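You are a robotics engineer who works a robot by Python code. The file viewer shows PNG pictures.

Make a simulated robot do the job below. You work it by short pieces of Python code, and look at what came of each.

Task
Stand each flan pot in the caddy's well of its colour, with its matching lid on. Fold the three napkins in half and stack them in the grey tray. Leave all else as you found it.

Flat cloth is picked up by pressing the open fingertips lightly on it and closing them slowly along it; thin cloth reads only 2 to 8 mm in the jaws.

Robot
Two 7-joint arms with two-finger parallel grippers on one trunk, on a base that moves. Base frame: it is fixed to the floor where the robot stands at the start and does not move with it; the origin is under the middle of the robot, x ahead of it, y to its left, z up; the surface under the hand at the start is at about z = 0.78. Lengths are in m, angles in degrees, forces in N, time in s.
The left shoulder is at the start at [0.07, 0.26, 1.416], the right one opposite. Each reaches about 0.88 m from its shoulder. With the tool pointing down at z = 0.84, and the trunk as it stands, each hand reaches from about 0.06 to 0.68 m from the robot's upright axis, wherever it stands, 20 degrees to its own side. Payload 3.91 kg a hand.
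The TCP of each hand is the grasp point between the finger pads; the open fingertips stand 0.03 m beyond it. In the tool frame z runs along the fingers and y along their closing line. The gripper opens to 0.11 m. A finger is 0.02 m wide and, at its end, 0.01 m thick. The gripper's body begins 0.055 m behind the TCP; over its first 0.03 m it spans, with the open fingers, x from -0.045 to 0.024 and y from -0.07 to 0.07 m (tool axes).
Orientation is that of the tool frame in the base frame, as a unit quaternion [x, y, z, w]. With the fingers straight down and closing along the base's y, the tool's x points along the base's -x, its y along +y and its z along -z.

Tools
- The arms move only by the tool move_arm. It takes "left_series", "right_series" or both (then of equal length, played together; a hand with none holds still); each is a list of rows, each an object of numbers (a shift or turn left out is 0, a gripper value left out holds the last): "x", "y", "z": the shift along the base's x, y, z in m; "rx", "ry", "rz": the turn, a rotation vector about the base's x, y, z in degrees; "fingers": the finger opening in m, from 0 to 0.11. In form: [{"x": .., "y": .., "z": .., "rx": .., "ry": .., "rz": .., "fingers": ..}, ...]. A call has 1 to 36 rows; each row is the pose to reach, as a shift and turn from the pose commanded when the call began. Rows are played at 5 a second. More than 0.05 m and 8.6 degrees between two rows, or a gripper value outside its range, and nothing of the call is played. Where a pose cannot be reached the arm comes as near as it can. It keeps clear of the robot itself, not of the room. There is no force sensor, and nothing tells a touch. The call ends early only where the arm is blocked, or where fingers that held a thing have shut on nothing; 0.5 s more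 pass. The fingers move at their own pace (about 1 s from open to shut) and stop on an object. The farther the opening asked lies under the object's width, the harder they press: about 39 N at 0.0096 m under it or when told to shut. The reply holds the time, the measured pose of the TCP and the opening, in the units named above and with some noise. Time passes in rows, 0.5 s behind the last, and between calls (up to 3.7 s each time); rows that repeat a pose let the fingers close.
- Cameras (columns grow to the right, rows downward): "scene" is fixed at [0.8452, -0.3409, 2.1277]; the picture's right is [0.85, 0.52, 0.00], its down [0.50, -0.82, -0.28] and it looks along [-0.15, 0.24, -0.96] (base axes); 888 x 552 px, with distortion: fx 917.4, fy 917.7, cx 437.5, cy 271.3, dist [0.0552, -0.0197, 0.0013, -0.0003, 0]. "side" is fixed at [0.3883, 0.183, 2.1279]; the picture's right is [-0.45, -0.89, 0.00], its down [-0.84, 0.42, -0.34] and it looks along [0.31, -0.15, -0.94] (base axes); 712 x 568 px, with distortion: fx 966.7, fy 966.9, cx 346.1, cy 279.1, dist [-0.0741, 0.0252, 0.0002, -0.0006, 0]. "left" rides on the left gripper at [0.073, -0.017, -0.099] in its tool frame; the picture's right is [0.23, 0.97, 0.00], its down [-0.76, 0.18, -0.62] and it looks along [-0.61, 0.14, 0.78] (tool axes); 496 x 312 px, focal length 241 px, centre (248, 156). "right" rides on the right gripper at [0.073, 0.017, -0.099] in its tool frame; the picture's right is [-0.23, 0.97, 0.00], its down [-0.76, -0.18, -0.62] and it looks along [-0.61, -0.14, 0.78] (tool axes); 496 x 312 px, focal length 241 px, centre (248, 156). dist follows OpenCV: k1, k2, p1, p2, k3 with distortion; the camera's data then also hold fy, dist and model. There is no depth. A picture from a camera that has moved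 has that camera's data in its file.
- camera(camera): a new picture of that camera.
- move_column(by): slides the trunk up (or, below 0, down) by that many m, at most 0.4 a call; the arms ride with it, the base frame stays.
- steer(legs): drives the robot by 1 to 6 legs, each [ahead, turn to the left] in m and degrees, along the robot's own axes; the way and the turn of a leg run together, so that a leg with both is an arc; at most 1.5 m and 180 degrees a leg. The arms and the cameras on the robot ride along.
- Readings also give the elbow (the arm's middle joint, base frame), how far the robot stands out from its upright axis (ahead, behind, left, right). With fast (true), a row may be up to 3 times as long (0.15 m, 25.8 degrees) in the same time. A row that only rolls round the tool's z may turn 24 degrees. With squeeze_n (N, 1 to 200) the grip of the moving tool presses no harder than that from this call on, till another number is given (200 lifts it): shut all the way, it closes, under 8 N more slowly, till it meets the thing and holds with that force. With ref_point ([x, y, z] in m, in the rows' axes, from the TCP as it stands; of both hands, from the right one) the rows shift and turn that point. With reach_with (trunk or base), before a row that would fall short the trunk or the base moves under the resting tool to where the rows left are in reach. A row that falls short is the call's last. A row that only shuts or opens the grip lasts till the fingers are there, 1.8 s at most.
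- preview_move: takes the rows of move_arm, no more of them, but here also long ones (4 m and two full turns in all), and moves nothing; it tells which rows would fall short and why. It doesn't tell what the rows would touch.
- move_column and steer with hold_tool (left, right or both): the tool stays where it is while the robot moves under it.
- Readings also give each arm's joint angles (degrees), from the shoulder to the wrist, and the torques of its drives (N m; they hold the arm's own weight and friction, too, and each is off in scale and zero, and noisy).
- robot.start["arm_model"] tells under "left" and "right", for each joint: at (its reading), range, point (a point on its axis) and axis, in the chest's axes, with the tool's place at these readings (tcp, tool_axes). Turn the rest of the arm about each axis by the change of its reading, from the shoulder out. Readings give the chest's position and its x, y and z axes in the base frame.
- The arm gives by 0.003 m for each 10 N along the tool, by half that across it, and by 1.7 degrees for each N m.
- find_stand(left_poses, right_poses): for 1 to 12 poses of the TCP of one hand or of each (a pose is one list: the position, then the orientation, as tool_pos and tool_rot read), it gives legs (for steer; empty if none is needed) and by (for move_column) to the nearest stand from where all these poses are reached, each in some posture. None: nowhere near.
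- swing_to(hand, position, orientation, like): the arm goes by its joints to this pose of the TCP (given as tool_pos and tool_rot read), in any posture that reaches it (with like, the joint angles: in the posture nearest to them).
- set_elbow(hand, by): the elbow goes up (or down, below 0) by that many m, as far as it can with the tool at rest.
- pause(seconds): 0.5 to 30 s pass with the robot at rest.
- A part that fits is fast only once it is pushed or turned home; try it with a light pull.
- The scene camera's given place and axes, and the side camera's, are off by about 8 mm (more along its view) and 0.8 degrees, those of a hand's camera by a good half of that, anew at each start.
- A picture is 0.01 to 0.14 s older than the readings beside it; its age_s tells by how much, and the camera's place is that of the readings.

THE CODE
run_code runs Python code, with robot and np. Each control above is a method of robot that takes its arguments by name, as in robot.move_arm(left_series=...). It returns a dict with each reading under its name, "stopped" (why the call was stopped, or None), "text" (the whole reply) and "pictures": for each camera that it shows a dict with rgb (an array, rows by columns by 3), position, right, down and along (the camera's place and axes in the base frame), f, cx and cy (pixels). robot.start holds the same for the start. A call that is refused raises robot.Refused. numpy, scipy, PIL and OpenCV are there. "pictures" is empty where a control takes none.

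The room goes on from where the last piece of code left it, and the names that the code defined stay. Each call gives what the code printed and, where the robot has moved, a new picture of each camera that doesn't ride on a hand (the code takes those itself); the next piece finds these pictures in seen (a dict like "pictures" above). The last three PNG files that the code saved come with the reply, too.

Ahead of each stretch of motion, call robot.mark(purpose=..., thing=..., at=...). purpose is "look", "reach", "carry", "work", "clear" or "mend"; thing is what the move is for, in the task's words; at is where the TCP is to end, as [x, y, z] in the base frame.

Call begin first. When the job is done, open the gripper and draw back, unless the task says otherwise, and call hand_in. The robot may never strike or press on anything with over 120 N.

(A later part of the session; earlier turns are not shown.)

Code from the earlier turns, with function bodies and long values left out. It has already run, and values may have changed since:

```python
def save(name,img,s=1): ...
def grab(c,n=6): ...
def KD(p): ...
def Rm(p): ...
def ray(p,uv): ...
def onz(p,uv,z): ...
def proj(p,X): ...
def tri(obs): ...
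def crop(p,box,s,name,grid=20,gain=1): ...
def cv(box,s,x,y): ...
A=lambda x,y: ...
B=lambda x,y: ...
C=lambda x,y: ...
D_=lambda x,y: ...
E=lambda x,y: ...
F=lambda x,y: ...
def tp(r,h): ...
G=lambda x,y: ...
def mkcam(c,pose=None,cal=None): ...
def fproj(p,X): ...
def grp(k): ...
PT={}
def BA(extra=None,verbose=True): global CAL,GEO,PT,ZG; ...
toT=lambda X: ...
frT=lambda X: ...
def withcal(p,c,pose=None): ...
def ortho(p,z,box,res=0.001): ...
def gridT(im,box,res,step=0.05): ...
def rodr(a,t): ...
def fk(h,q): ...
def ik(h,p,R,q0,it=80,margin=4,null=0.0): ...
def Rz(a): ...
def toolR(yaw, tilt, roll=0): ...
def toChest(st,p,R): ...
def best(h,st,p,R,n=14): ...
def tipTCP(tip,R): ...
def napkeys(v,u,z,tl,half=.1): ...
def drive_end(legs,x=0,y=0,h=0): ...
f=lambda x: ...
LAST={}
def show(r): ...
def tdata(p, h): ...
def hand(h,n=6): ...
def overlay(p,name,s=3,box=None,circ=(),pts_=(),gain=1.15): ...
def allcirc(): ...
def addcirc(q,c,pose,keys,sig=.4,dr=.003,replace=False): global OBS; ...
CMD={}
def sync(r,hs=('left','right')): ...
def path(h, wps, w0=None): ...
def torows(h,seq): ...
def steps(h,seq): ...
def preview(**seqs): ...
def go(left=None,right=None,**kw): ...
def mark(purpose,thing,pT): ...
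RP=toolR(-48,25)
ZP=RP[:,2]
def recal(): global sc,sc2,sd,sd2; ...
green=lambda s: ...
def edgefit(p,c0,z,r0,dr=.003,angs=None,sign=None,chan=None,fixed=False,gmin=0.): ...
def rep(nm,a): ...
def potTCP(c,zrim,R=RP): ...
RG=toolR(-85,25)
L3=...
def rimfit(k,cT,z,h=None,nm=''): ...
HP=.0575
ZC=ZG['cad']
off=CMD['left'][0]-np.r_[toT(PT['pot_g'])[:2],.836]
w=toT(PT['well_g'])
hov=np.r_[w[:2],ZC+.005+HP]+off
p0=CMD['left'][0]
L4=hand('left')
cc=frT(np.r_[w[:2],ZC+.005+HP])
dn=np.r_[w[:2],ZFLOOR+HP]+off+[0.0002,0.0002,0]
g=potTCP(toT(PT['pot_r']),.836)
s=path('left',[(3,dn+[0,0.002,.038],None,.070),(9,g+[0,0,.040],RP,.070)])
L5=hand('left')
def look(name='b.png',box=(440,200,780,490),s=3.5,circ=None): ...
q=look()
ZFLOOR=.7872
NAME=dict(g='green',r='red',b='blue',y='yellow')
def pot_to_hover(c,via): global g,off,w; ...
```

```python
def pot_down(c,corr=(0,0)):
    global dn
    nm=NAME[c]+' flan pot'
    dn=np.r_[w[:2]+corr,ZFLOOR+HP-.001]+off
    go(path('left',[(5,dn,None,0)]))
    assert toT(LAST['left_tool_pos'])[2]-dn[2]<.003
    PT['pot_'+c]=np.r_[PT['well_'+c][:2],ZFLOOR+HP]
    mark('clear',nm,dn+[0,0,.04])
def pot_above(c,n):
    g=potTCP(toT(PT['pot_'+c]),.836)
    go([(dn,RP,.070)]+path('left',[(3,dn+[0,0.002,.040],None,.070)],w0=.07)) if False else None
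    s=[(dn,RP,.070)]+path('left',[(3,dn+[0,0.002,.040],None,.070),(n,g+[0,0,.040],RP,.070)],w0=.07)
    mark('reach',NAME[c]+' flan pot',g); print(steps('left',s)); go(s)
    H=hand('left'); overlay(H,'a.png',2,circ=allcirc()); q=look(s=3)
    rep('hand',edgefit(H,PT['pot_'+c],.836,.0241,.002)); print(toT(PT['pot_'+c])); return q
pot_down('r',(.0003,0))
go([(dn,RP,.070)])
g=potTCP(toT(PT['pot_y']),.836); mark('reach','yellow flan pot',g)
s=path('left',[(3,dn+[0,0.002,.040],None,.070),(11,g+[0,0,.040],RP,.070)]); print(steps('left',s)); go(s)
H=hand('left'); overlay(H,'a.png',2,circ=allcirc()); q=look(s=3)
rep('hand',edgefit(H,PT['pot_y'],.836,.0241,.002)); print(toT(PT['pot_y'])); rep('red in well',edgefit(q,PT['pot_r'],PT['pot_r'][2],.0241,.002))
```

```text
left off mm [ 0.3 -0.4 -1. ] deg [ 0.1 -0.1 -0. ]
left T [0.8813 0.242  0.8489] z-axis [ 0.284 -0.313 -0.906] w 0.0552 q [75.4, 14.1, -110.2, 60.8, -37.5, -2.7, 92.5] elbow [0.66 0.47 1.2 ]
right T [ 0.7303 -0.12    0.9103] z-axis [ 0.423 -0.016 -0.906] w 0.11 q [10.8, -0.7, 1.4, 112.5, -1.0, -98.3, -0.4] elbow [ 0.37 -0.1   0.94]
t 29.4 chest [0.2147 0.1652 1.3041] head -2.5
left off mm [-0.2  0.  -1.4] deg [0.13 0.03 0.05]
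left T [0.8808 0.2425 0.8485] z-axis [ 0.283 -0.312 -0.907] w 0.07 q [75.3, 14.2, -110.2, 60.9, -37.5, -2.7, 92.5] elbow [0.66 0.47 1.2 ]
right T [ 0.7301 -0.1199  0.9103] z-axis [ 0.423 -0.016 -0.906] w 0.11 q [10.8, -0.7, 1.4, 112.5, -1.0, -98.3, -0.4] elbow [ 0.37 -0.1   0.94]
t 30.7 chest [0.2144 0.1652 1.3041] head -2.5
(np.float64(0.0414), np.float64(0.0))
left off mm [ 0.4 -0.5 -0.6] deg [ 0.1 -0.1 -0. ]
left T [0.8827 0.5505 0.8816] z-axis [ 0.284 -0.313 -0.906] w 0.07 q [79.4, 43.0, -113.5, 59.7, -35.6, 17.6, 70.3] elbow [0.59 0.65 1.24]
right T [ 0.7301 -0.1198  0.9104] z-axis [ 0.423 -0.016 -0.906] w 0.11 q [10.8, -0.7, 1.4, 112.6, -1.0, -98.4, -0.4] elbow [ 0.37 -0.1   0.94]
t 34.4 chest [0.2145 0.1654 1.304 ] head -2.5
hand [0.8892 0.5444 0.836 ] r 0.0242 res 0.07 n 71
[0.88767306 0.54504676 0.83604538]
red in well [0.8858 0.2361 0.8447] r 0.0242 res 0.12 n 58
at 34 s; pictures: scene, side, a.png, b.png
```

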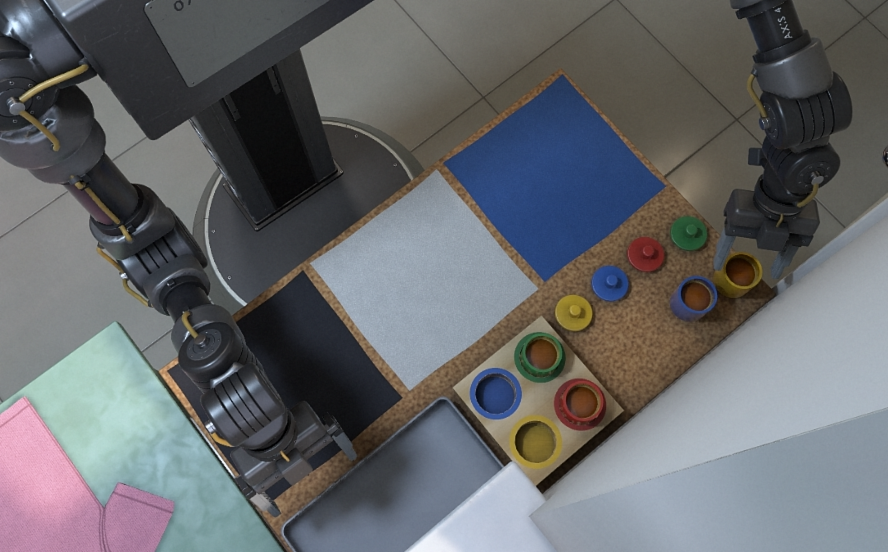

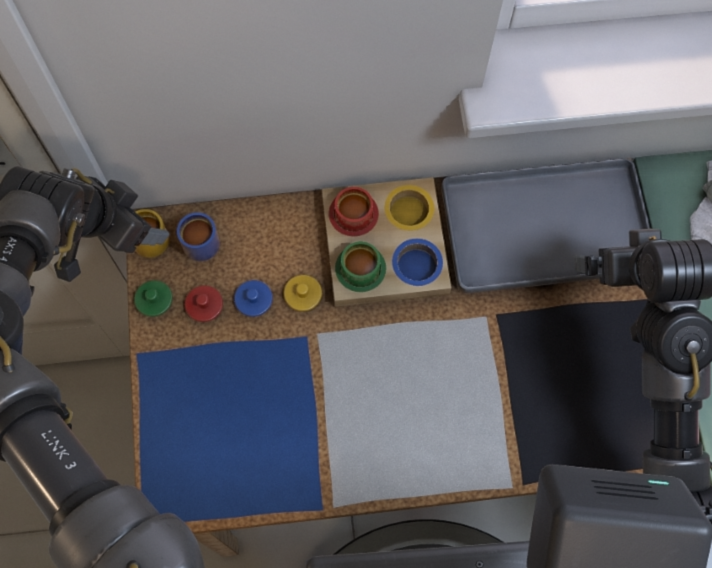

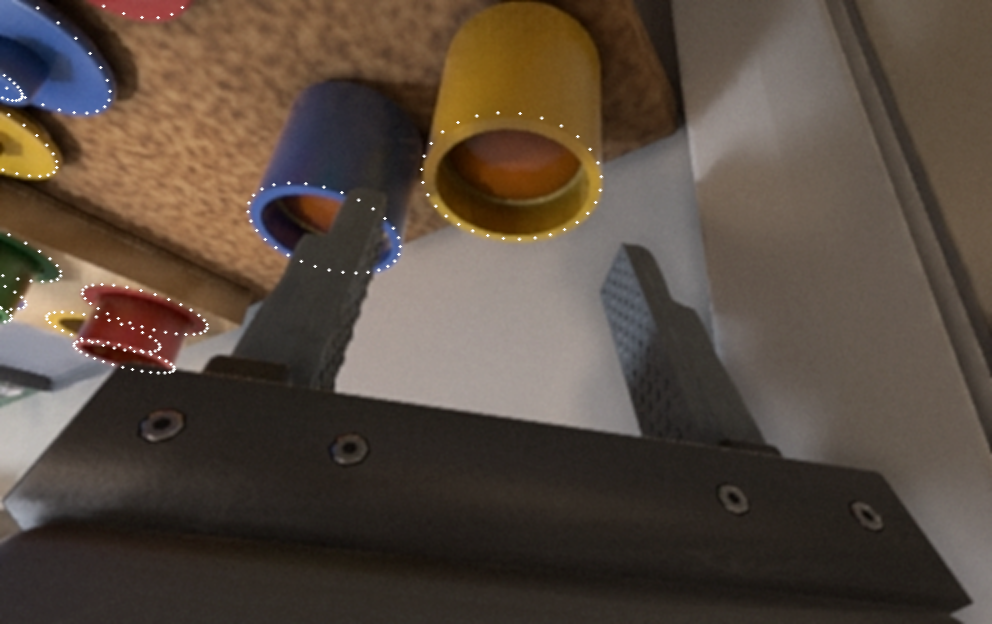

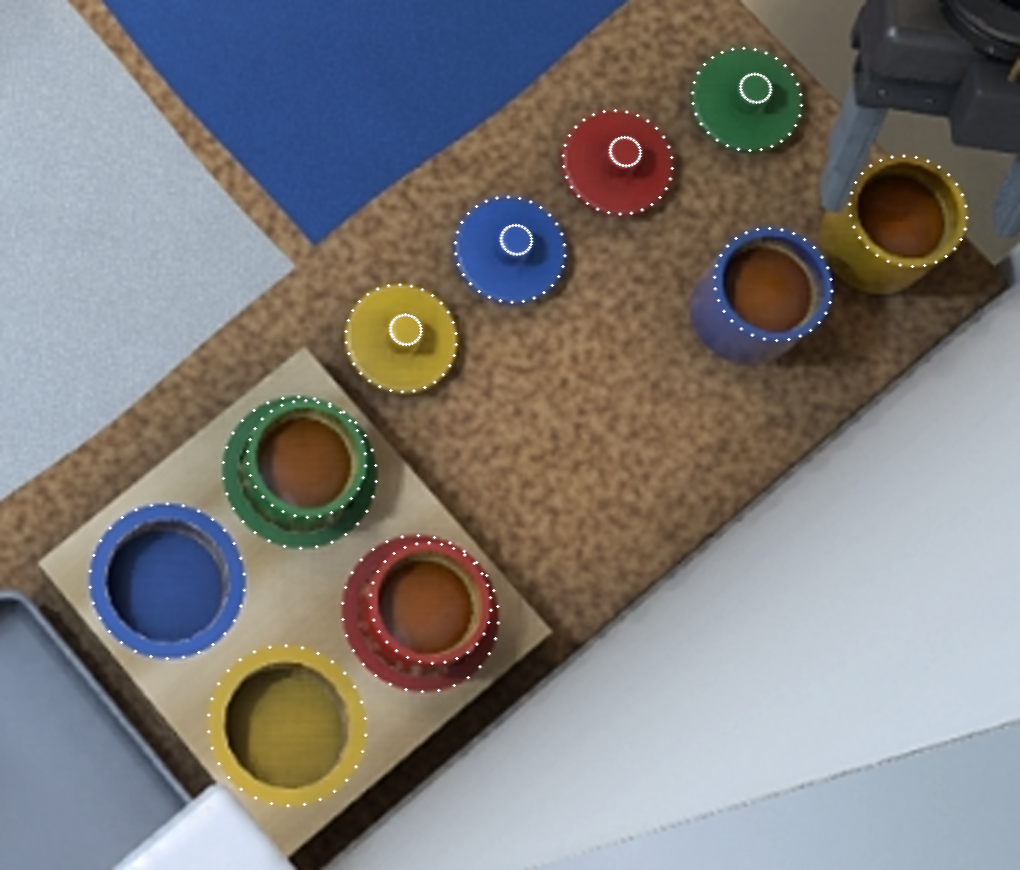

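```python
rim=pot_to_hover('y',lambda g,hov:[(5,g+[-.002,-.006,.074],None,0),(13,hov+[0,.010,.045],None,0),(4,hov,None,0)])
```

```text
left off mm [ 0.4 -0.5 -0.6] deg [ 0.01  0.04 -0.04]
left T [0.8827 0.5505 0.8416] z-axis [ 0.282 -0.314 -0.907] w 0.055 q [74.1, 39.9, -113.0, 52.7, -32.4, 19.6, 68.6] elbow [0.6  0.63 1.21]
right T [ 0.73   -0.1199  0.9104] z-axis [ 0.423 -0.016 -0.906] w 0.11 q [10.8, -0.7, 1.4, 112.5, -1.0, -98.4, -0.4] elbow [ 0.37 -0.1   0.94]
t 36.8 chest [0.2143 0.1653 1.304 ] head -2.5
(np.float64(0.0419), np.float64(0.0))
left off mm [ 0.6 -0.5 -1.2] deg [0.1  0.04 0.14]
left T [0.8815 0.1579 0.8777] z-axis [ 0.283 -0.312 -0.907] w 0.055 q [77.0, 4.0, -107.7, 55.0, -42.6, -3.4, 96.7] elbow [0.66 0.4  1.21]
right T [ 0.7303 -0.12    0.9103] z-axis [ 0.423 -0.016 -0.906] w 0.11 q [10.8, -0.7, 1.4, 112.5, -1.0, -98.2, -0.4] elbow [ 0.37 -0.1   0.94]
t 41.7 chest [0.2147 0.1652 1.3047] head -2.5
scene inner [0.8855 0.1517 0.8717] r 0.0241 res 0.19 n 38
scene outer [0.8856 0.152  0.8717] r 0.0281 res 0.25 n 42
hand inner [0.8878 0.1509 0.8717] r 0.0241 res 0.21 n 71
well [0.8862 0.1525 0.8102]
at 42 s; pictures: scene, side, a.png, b.png
```

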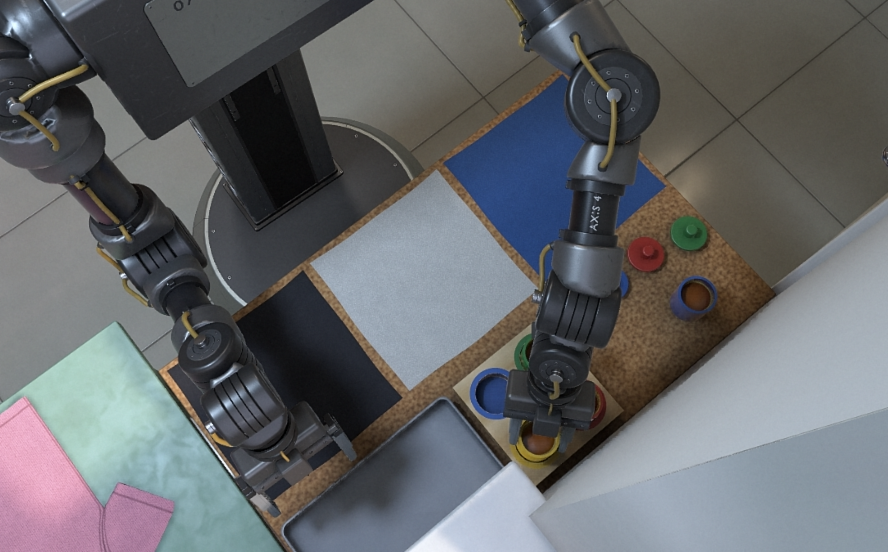

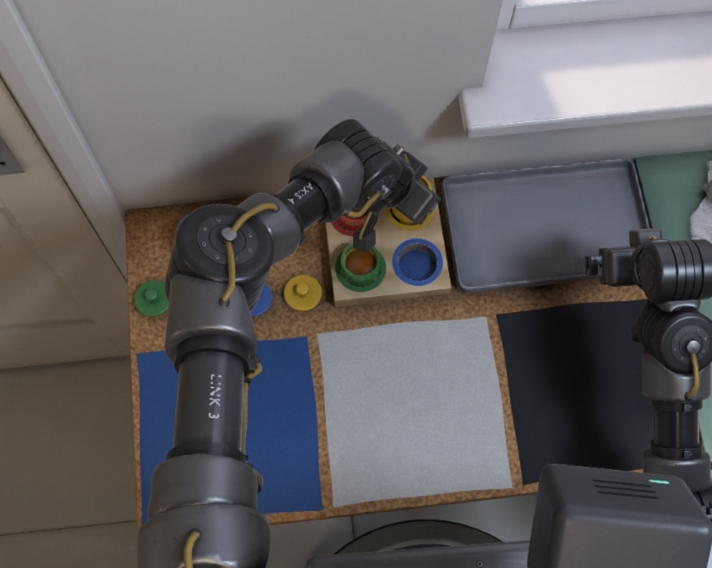

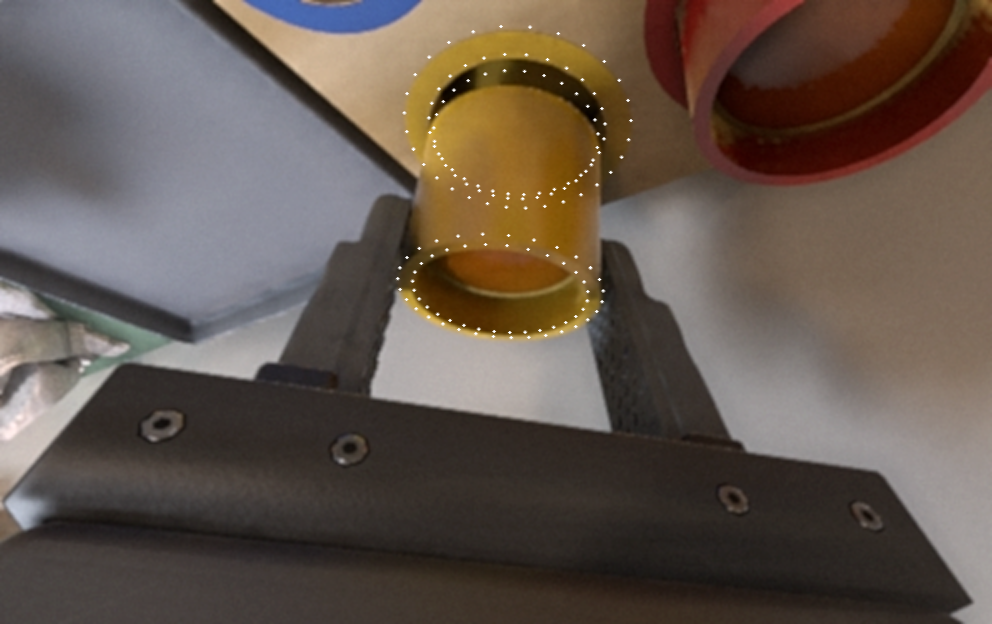

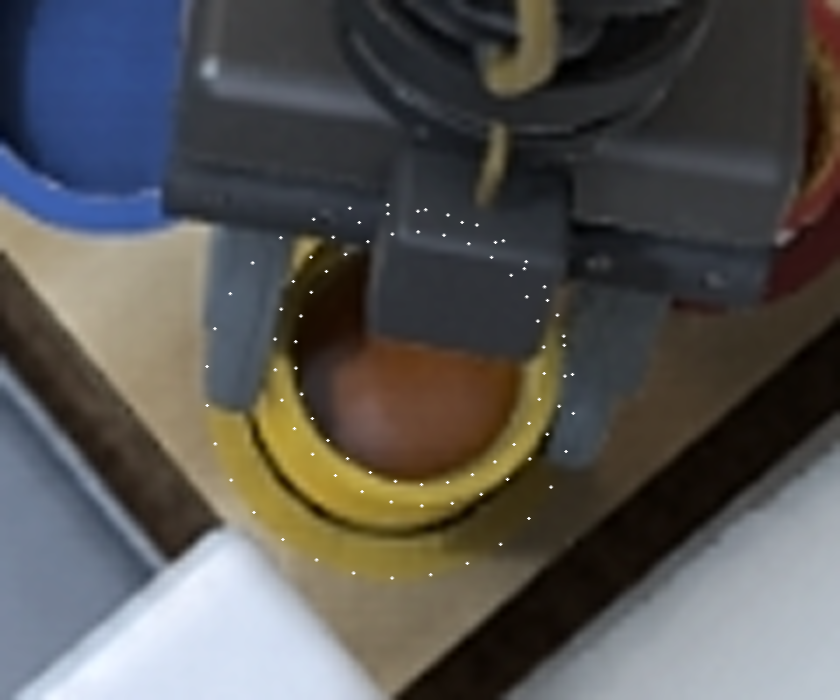

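```python
def pot_down(c,corr=(0,0)):
    global dn
    nm=NAME[c]+' flan pot'
    dn=np.r_[w[:2]+corr,ZFLOOR+HP-.0005]+off
    go(path('left',[(1,np.r_[dn[:2],CMD['left'][0][2]-.003],None,0),(4,dn,None,0)]))
    assert toT(LAST['left_tool_pos'])[2]-dn[2]<.003
    PT['pot_'+c]=np.r_[PT['well_'+c][:2],ZFLOOR+HP]
    mark('clear',nm,dn+[0,0,.04]); go([(dn,RP,.070)])
pot_down('y',(.0005,.0006))
g=potTCP(toT(PT['pot_b']),.836); mark('reach','blue flan pot',g)
s=path('left',[(3,dn+[0,0.001,.042],None,.070),(6,(dn+g)/2+[0,0,.046],None,None),(6,g+[0,0,.040],RP,.070)]); print(steps('left',s)); go(s)
H=hand('left'); overlay(H,'a.png',2,circ=allcirc()); q=look(s=3)
rep('hand',edgefit(H,PT['pot_b'],.836,.0241,.002)); print(toT(PT['pot_b'])); rep('yellow in well',edgefit(q,PT['pot_y'],PT['pot_y'][2],.0241,.002))
```

```text
left off mm [ 0.6 -0.7 -0.8] deg [ 0.01  0.04 -0.04]
left T [0.8819 0.1584 0.8496] z-axis [ 0.282 -0.314 -0.907] w 0.055 q [74.7, 2.2, -110.7, 50.4, -39.1, -1.4, 95.7] elbow [0.66 0.39 1.19]
right T [ 0.7301 -0.1201  0.9102] z-axis [ 0.423 -0.016 -0.906] w 0.11 q [10.8, -0.7, 1.4, 112.5, -1.0, -98.4, -0.4] elbow [ 0.37 -0.1   0.94]
t 43.6 chest [0.2145 0.1649 1.304 ] head -2.5
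left off mm [ 0.4  0.1 -1.1] deg [-0.03 -0.04  0.13]
left T [0.8817 0.1592 0.8493] z-axis [ 0.284 -0.314 -0.906] w 0.07 q [74.7, 2.3, -110.7, 50.5, -39.1, -1.5, 95.7] elbow [0.66 0.39 1.19]
right T [ 0.7301 -0.12    0.9103] z-axis [ 0.423 -0.016 -0.906] w 0.11 q [10.8, -0.7, 1.4, 112.6, -1.0, -98.4, -0.4] elbow [ 0.37 -0.1   0.94]
t 44.5 chest [0.2145 0.165  1.3039] head -2.5
(np.float64(0.0345), np.float64(0.0))
left off mm [ 0.3  0.1 -1.3] deg [ 0.01  0.04 -0.04]
left T [0.8686 0.4751 0.8809] z-axis [ 0.282 -0.314 -0.907] w 0.07 q [80.0, 41.0, -113.2, 71.1, -34.8, 7.4, 78.8] elbow [0.6  0.64 1.24]
right T [ 0.7301 -0.1199  0.9103] z-axis [ 0.423 -0.016 -0.906] w 0.11 q [10.7, -0.7, 1.4, 112.3, -1.0, -98.0, -0.4] elbow [ 0.37 -0.1   0.94]
t 48.0 chest [0.2145 0.1652 1.3058] head -2.5
hand [0.875  0.4684 0.836 ] r 0.0241 res 0.06 n 68
[0.8736602  0.46902373 0.83604538]
yellow in well [0.8857 0.153  0.8447] r 0.0242 res 0.14 n 62
at 48 s; pictures: scene, side, a.png, b.png
```

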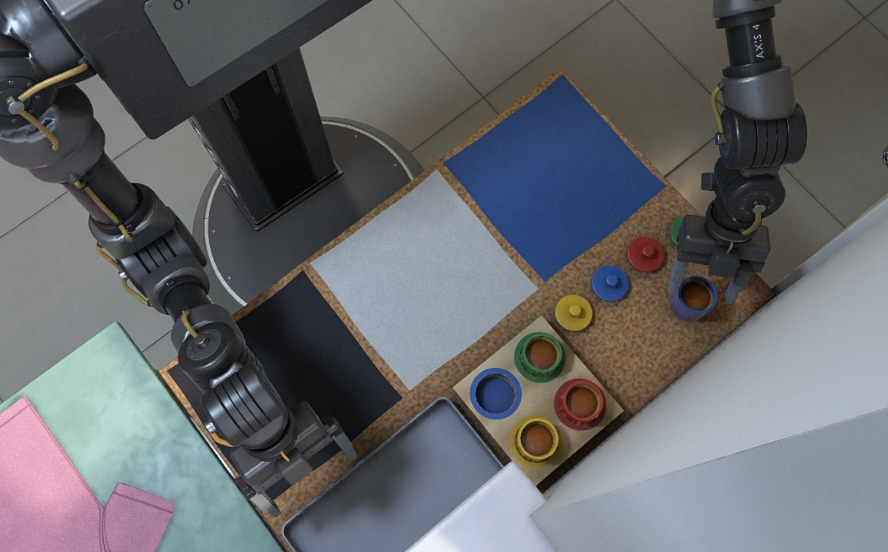

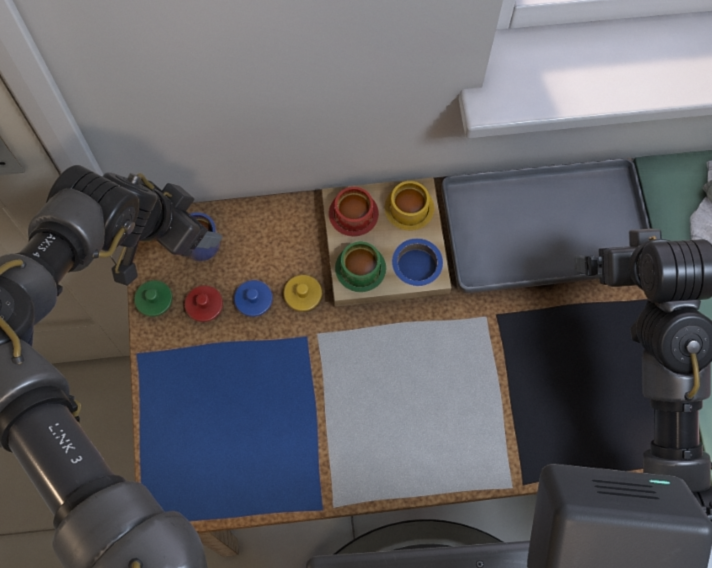

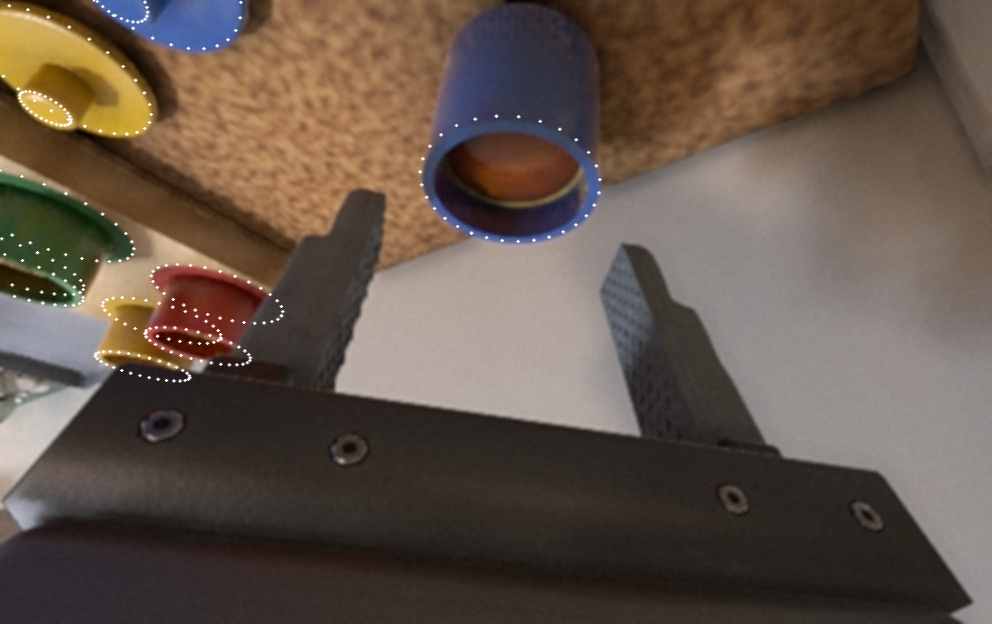

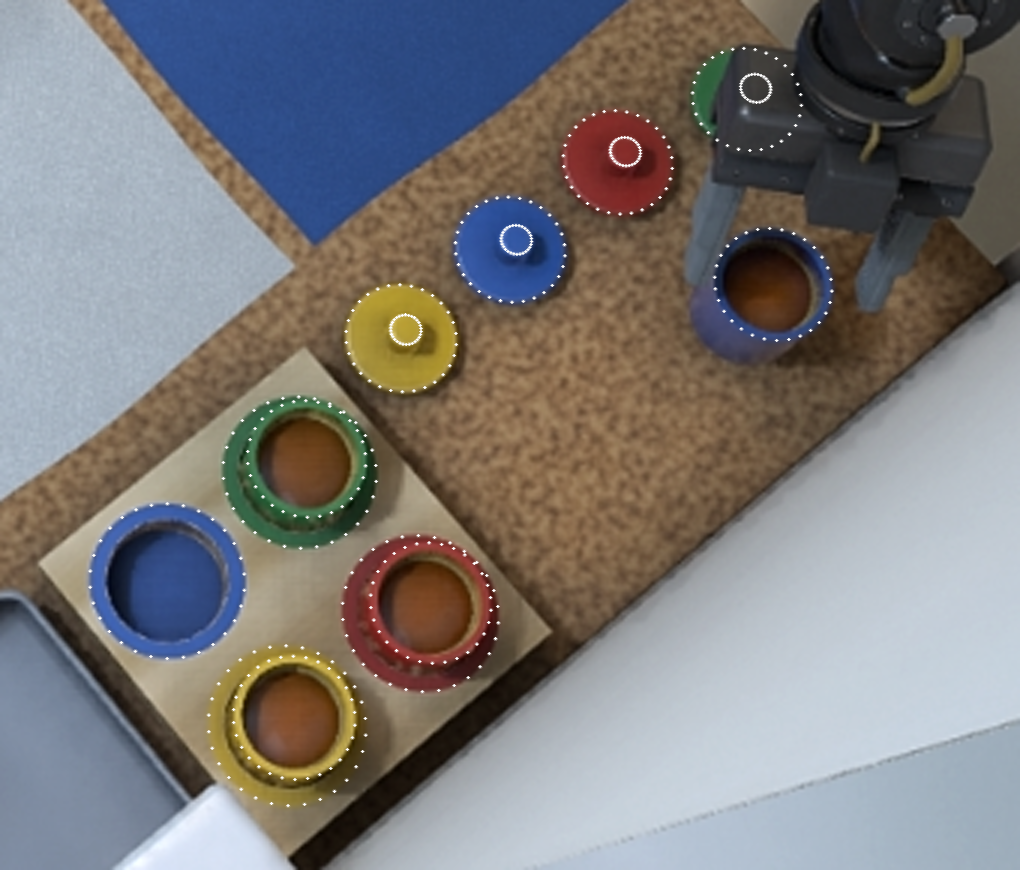

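```python
rim=pot_to_hover('b',lambda g,hov:[(4,g+[-.003,-.012,.05],None,0),(5,g+[-.035,-.13,.082],None,0),(7,hov+[0,.008,.045],None,0),(4,hov,None,0)])
```

```text
left off mm [ 0.4  0.1 -1.5] deg [-0.03 -0.04  0.13]
left T [0.8687 0.4751 0.8407] z-axis [ 0.284 -0.314 -0.906] w 0.055 q [75.0, 38.4, -112.8, 65.1, -31.6, 8.4, 76.6] elbow [0.6  0.62 1.21]
right T [ 0.7302 -0.1197  0.9104] z-axis [ 0.423 -0.016 -0.906] w 0.11 q [10.7, -0.7, 1.4, 112.3, -1.0, -98.0, -0.4] elbow [ 0.37 -0.1   0.94]
t 50.5 chest [0.2144 0.1655 1.3058] head -2.5
(np.float64(0.0337), np.float64(0.0))
left off mm [ 0.6  0.1 -1.1] deg [-0.03 -0.04  0.13]
left T [0.7935 0.1583 0.8778] z-axis [ 0.284 -0.314 -0.906] w 0.055 q [77.8, 11.1, -109.3, 81.7, -43.2, -18.4, 109.7] elbow [0.66 0.45 1.21]
right T [ 0.7302 -0.1199  0.9102] z-axis [ 0.423 -0.016 -0.906] w 0.11 q [10.8, -0.7, 1.4, 112.5, -1.0, -98.3, -0.4] elbow [ 0.37 -0.1   0.94]
t 55.0 chest [0.2147 0.1652 1.3044] head -2.5
scene inner [0.7975 0.1522 0.8717] r 0.0241 res 0.35 n 35
scene outer [0.7985 0.1524 0.8717] r 0.0281 res 0.23 n 50
hand inner [0.8013 0.1505 0.8717] r 0.0241 res 0.44 n 49
well [0.7983 0.1522 0.8102]
at 55 s; pictures: scene, side, a.png, b.png
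```

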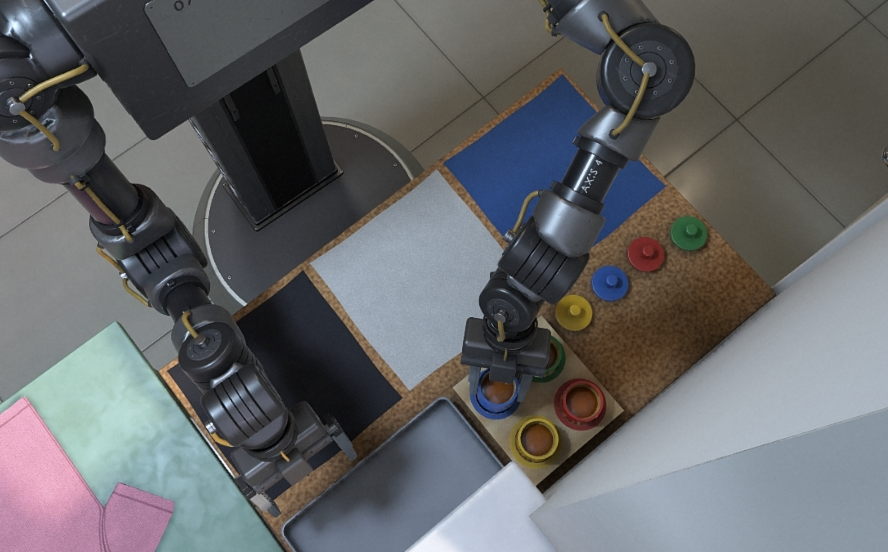

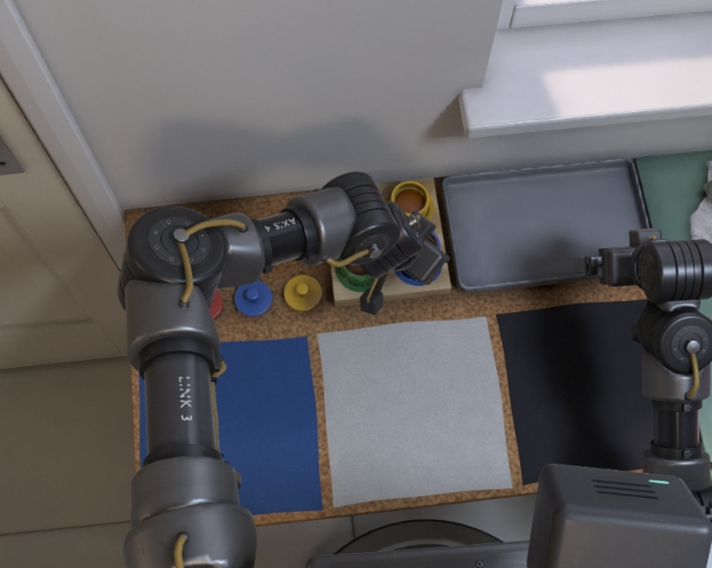

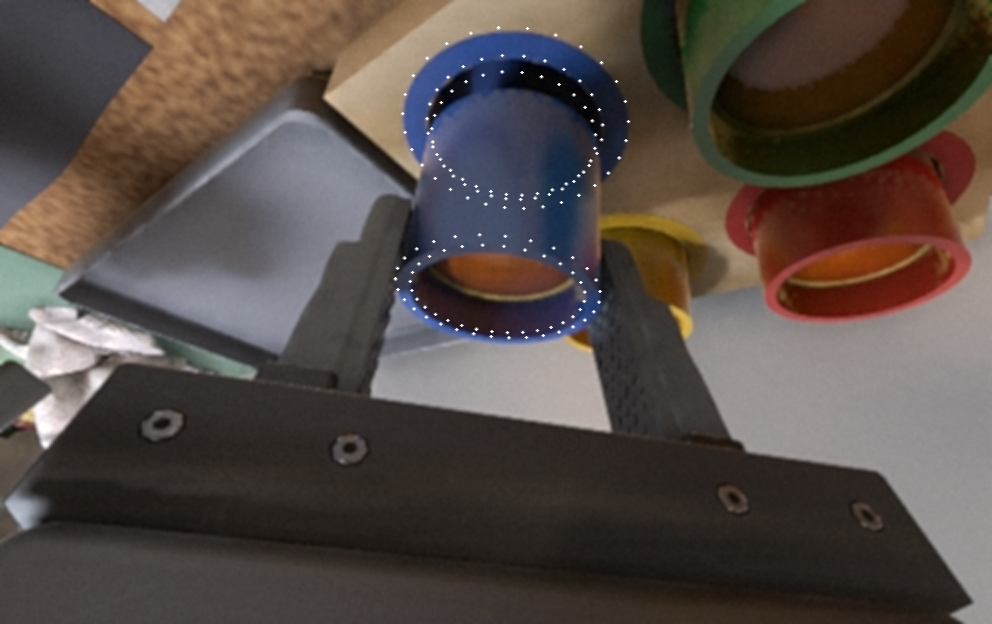

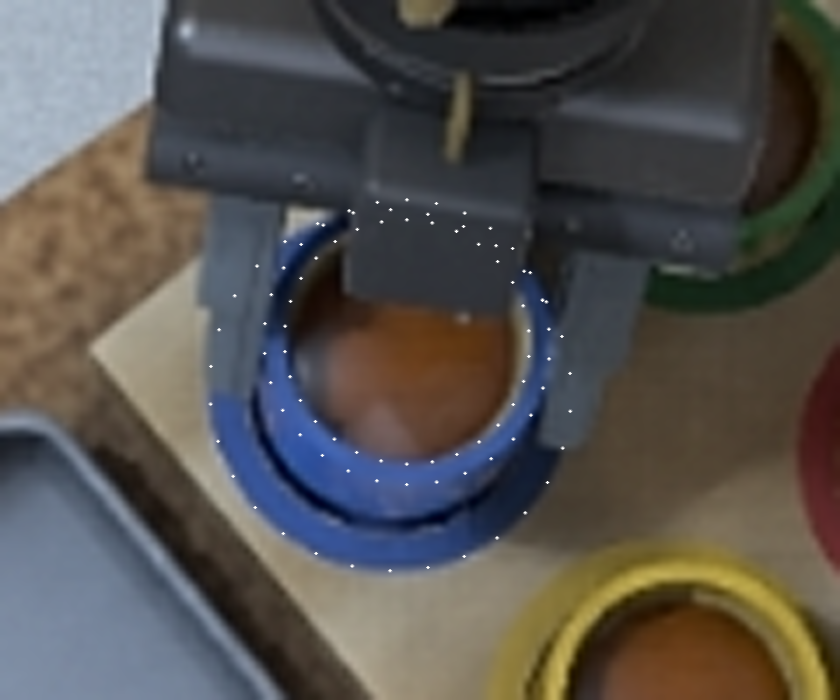

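```python
pot_down('b',(0,0))
FW=np.array([np.cos(np.radians(-48)),np.sin(np.radians(-48)),0])
ZLID=.790
def lidTCP(c,zl=ZLID): return np.r_[c[:2],zl+.0098]+FW*.003-ZP*.03
g=lidTCP(toT(PT['lid_y'])); mark('reach','yellow lid',g)
s=path('left',[(3,dn+[0,0.001,.042],None,.070),(6,np.r_[g[:2]+[0,-.01],.885],None,.045),(3,g+[0,0,.026],RP,.036)]); print(steps('left',s)); go(s)
def lidcirc(c,zl): 
    c=frT(np.r_[c[:2],zl]); return [(c,.0276),(c+[0,0,.002],.008),(c+[0,0,.0172],.008)]
H=hand('left'); overlay(H,'a.png',5,(170,0,350,130),circ=lidcirc(toT(PT['lid_y']),ZLID)); q=look(s=3)
overlay(L3,'c.png',8,(90,10,220,120),circ=lidcirc(toT(PT['lid_y']),ZLID))
rep('hand',edgefit(H,PT['lid_y'],ZLID,.0276,.002)); print(toT(PT['lid_y'])); rep('blue in well',edgefit(q,PT['pot_b'],PT['pot_b'][2],.0241,.002))
```

```text
left off mm [ 0.7 -0.  -1.6] deg [-0.03 -0.04  0.13]
left T [0.7937 0.1582 0.8488] z-axis [ 0.284 -0.314 -0.906] w 0.055 q [74.6, 10.2, -110.1, 77.8, -40.3, -18.5, 106.4] elbow [0.66 0.44 1.19]
right T [ 0.7302 -0.1199  0.9103] z-axis [ 0.423 -0.016 -0.906] w 0.11 q [10.8, -0.7, 1.4, 112.5, -1.0, -98.3, -0.4] elbow [ 0.37 -0.1   0.94]
t 56.4 chest [0.2146 0.1653 1.3044] head -2.5
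left off mm [ 0.2  0.1 -1.7] deg [-0.11  0.09  0.1 ]
left T [0.7932 0.1583 0.8487] z-axis [ 0.282 -0.315 -0.906] w 0.07 q [74.6, 10.3, -110.1, 77.8, -40.3, -18.6, 106.4] elbow [0.66 0.45 1.19]
right T [ 0.7302 -0.12    0.9102] z-axis [ 0.423 -0.016 -0.906] w 0.11 q [10.8, -0.7, 1.4, 112.5, -1.0, -98.3, -0.4] elbow [ 0.37 -0.1   0.94]
t 57.1 chest [0.2145 0.1651 1.3045] head -2.5
(np.float64(0.0385), np.float64(0.0))
left off mm [-0.3  0.1 -1.5] deg [ 0.08 -0.07  0.15]
left T [0.77   0.3312 0.8515] z-axis [ 0.285 -0.312 -0.906] w 0.036 q [75.9, 35.1, -113.3, 95.1, -33.9, -18.4, 95.9] elbow [0.62 0.6  1.21]
right T [ 0.73   -0.1199  0.9103] z-axis [ 0.423 -0.016 -0.906] w 0.11 q [10.8, -0.7, 1.4, 112.5, -1.0, -98.3, -0.4] elbow [ 0.37 -0.1   0.94]
t 59.9 chest [0.2145 0.1651 1.3044] head -2.5
hand [0.7768 0.3243 0.79  ] r 0.0286 res 0.4 n 45
[0.77677573 0.32396405 0.78999402]
blue in well [0.7979 0.1517 0.8447] r 0.0241 res 0.17 n 58
at 60 s; pictures: scene, side, a.png, b.png, c.png
```

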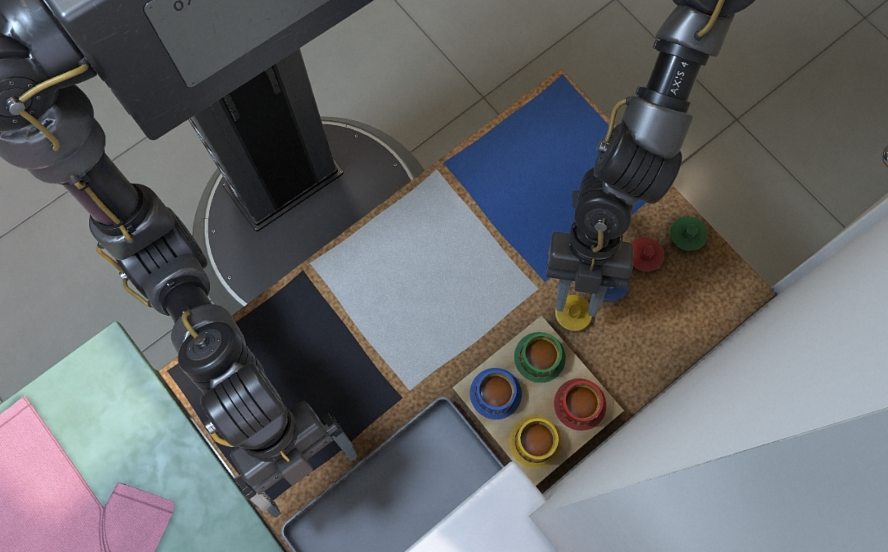

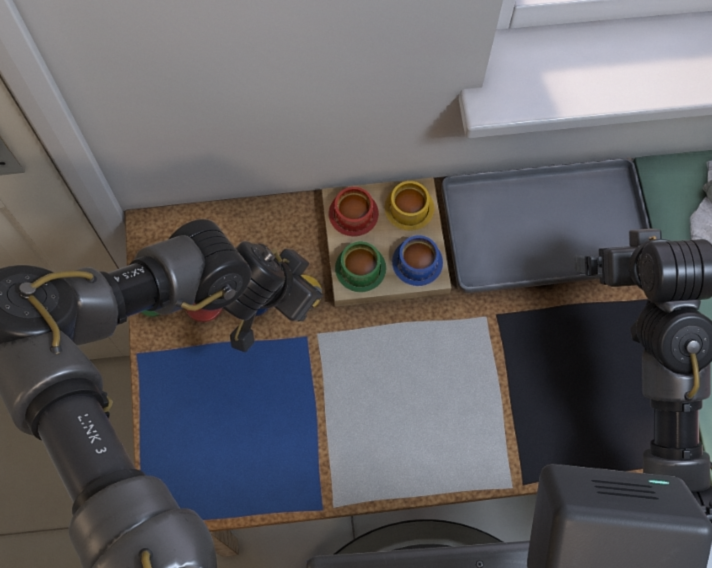

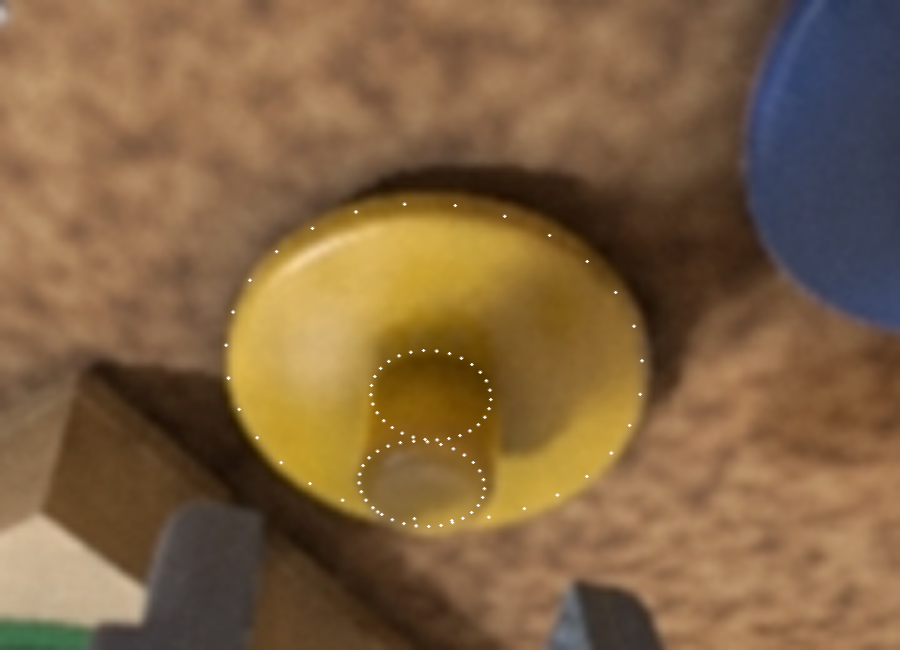

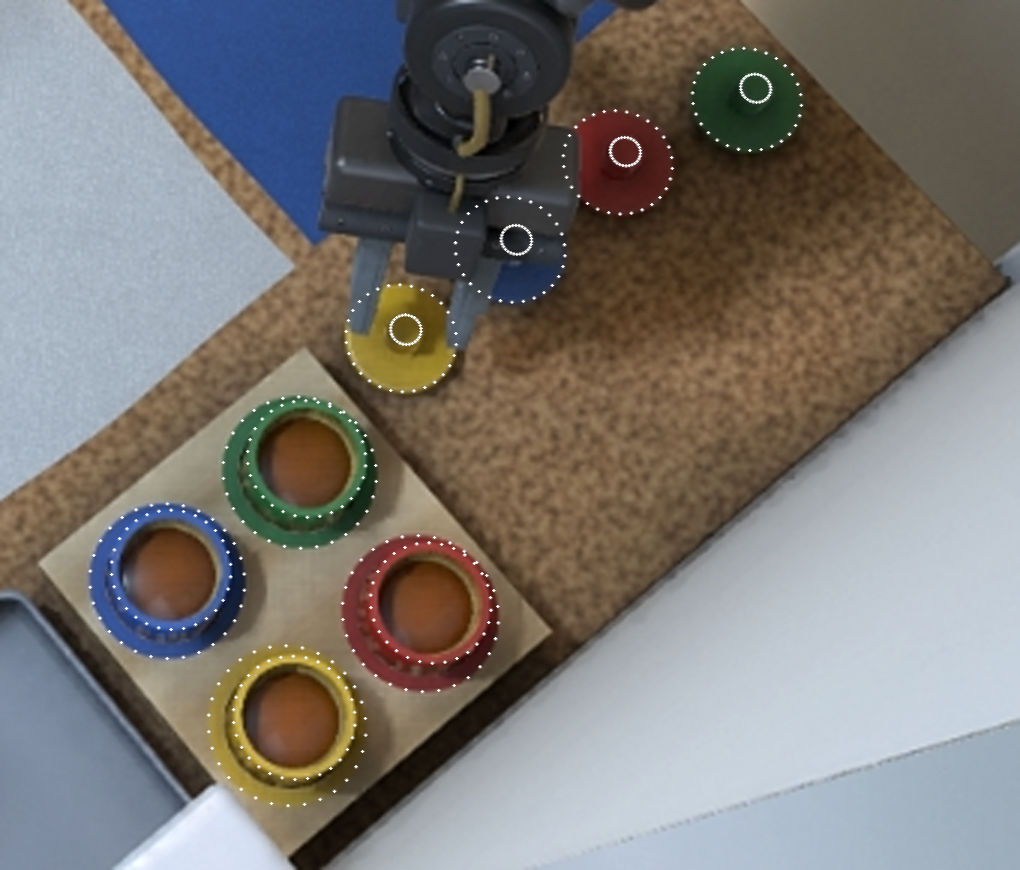

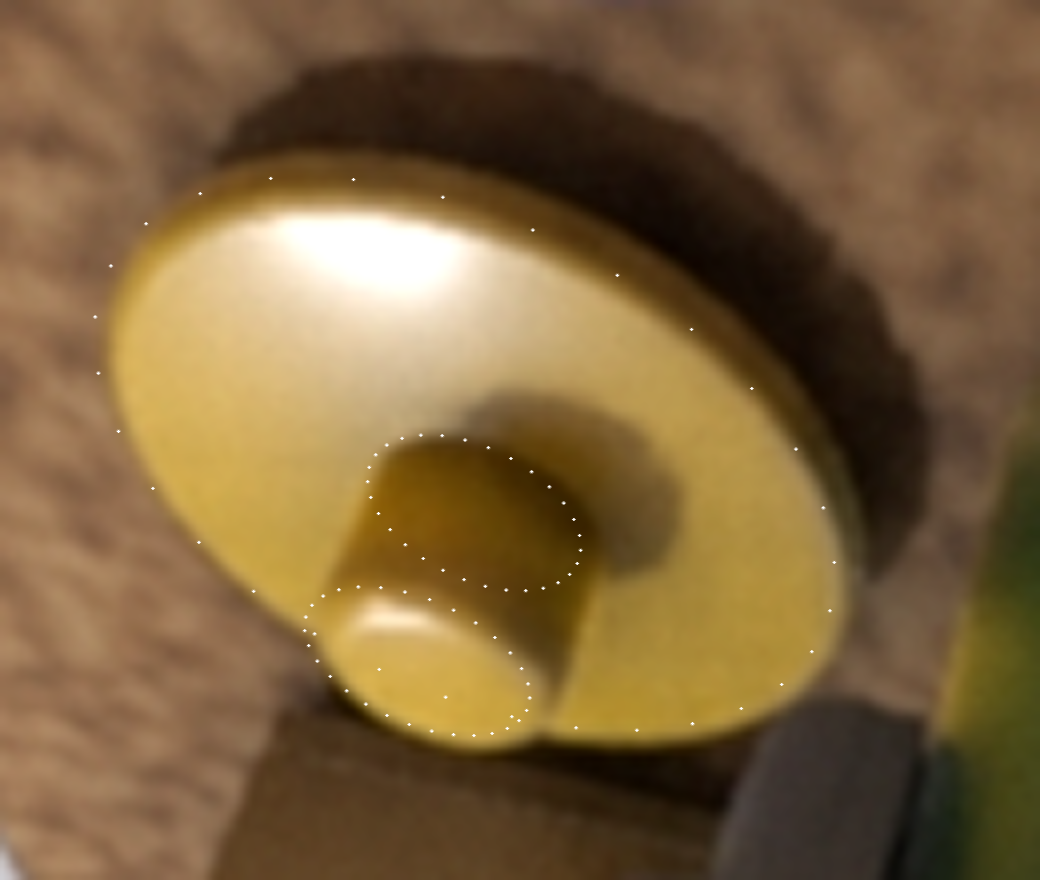

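```python
RIM={}
for c in 'gbry':
    a=edgefit(q,PT['pot_'+c],.8447,.0241,.002); RIM[c]=toT(a[0]); rep(c,a); PT['pot_'+c]=a[0]
ZRIM=.8447; ZT=.7785
def lid_to_hover(c,via):
    global off,w,g,hov
    pc=toT(PT['lid_'+c]); g=lidTCP(pc); nm=NAME[c]+' lid'
    mark('reach',nm,g); go(path('left',[(3,g,RP,None)])+[(g,RP,0.)],squeeze_n=20)
    assert .011<LAST['left_gripper_width']<.02
    off=g-np.r_[pc[:2],ZT]; w=RIM[c]; hov=np.r_[w[:2],ZRIM+.004]+off
    mark('carry',nm,hov-[0,0,.013])
    s=path('left',via(g,hov)); print(steps('left',s)); go(s)
    H=hand('left'); z=ZRIM+.004+ZLID-ZT; q=withcal(grab('scene',5),'scene'); cc=frT(np.r_[w[:2],z]); W=frT(w)
    a=edgefit(q,cc,z,.0276,.002,fixed=True,gmin=.4); rep('lid in scene',a); print('pot',w.round(4))
    overlay(H,'a.png',5,(160,20,360,190),circ=lidcirc(w,z)+[(W,.0281),(W,.0241)])
    uv=fproj(q,W)[0].astype(int); overlay(q,'b.png',8,(uv[0]-45,uv[1]-45,uv[0]+55,uv[1]+40),circ=[(W,.0281),(cc,.0276)])
    return H,q
H,q=lid_to_hover('y',lambda g,hov:[(5,g+[.004,-.004,.072],None,0),(8,hov+[0,0,.008],None,0),(2,hov,None,0)])
```

```text
g [0.7981 0.2365 0.8447] r 0.0242 res 0.13 n 58
b [0.7979 0.1517 0.8447] r 0.0241 res 0.17 n 58
r [0.8858 0.2361 0.8447] r 0.0242 res 0.17 n 55
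y [0.8858 0.153  0.8447] r 0.0242 res 0.14 n 62
left off mm [-0.   0.4 -1.4] deg [ 0.1  -0.07  0.06]
left T [0.7703 0.3315 0.8256] z-axis [ 0.284 -0.312 -0.906] w 0.0166 q [72.7, 34.0, -113.3, 91.4, -31.2, -18.1, 93.0] elbow [0.61 0.6  1.19]
right T [ 0.73   -0.1199  0.9104] z-axis [ 0.423 -0.016 -0.906] w 0.11 q [10.8, -0.7, 1.4, 112.5, -1.0, -98.3, -0.4] elbow [ 0.37 -0.1   0.94]
t 62.5 chest [0.2143 0.1653 1.3044] head -2.5
(np.float64(0.0359), np.float64(0.0))
left off mm [ 0.2 -0.5 -1.6] deg [ 0.01  0.04 -0.04]
left T [0.8795 0.1597 0.8956] z-axis [ 0.282 -0.314 -0.907] w 0.0166 q [80.0, 5.2, -109.8, 59.3, -42.6, -3.0, 100.4] elbow [0.67 0.41 1.23]
right T [ 0.7301 -0.12    0.9103] z-axis [ 0.423 -0.016 -0.906] w 0.11 q [10.8, -0.7, 1.4, 112.5, -1.0, -98.4, -0.4] elbow [ 0.37 -0.1   0.94]
t 66.0 chest [0.2144 0.165  1.304 ] head -2.5
lid in scene [0.885  0.1528 0.8602] r 0.0276 res 0.2 n 48
pot [0.8858 0.153  0.8447]
at 66 s; pictures: scene, side, a.png, b.png
```

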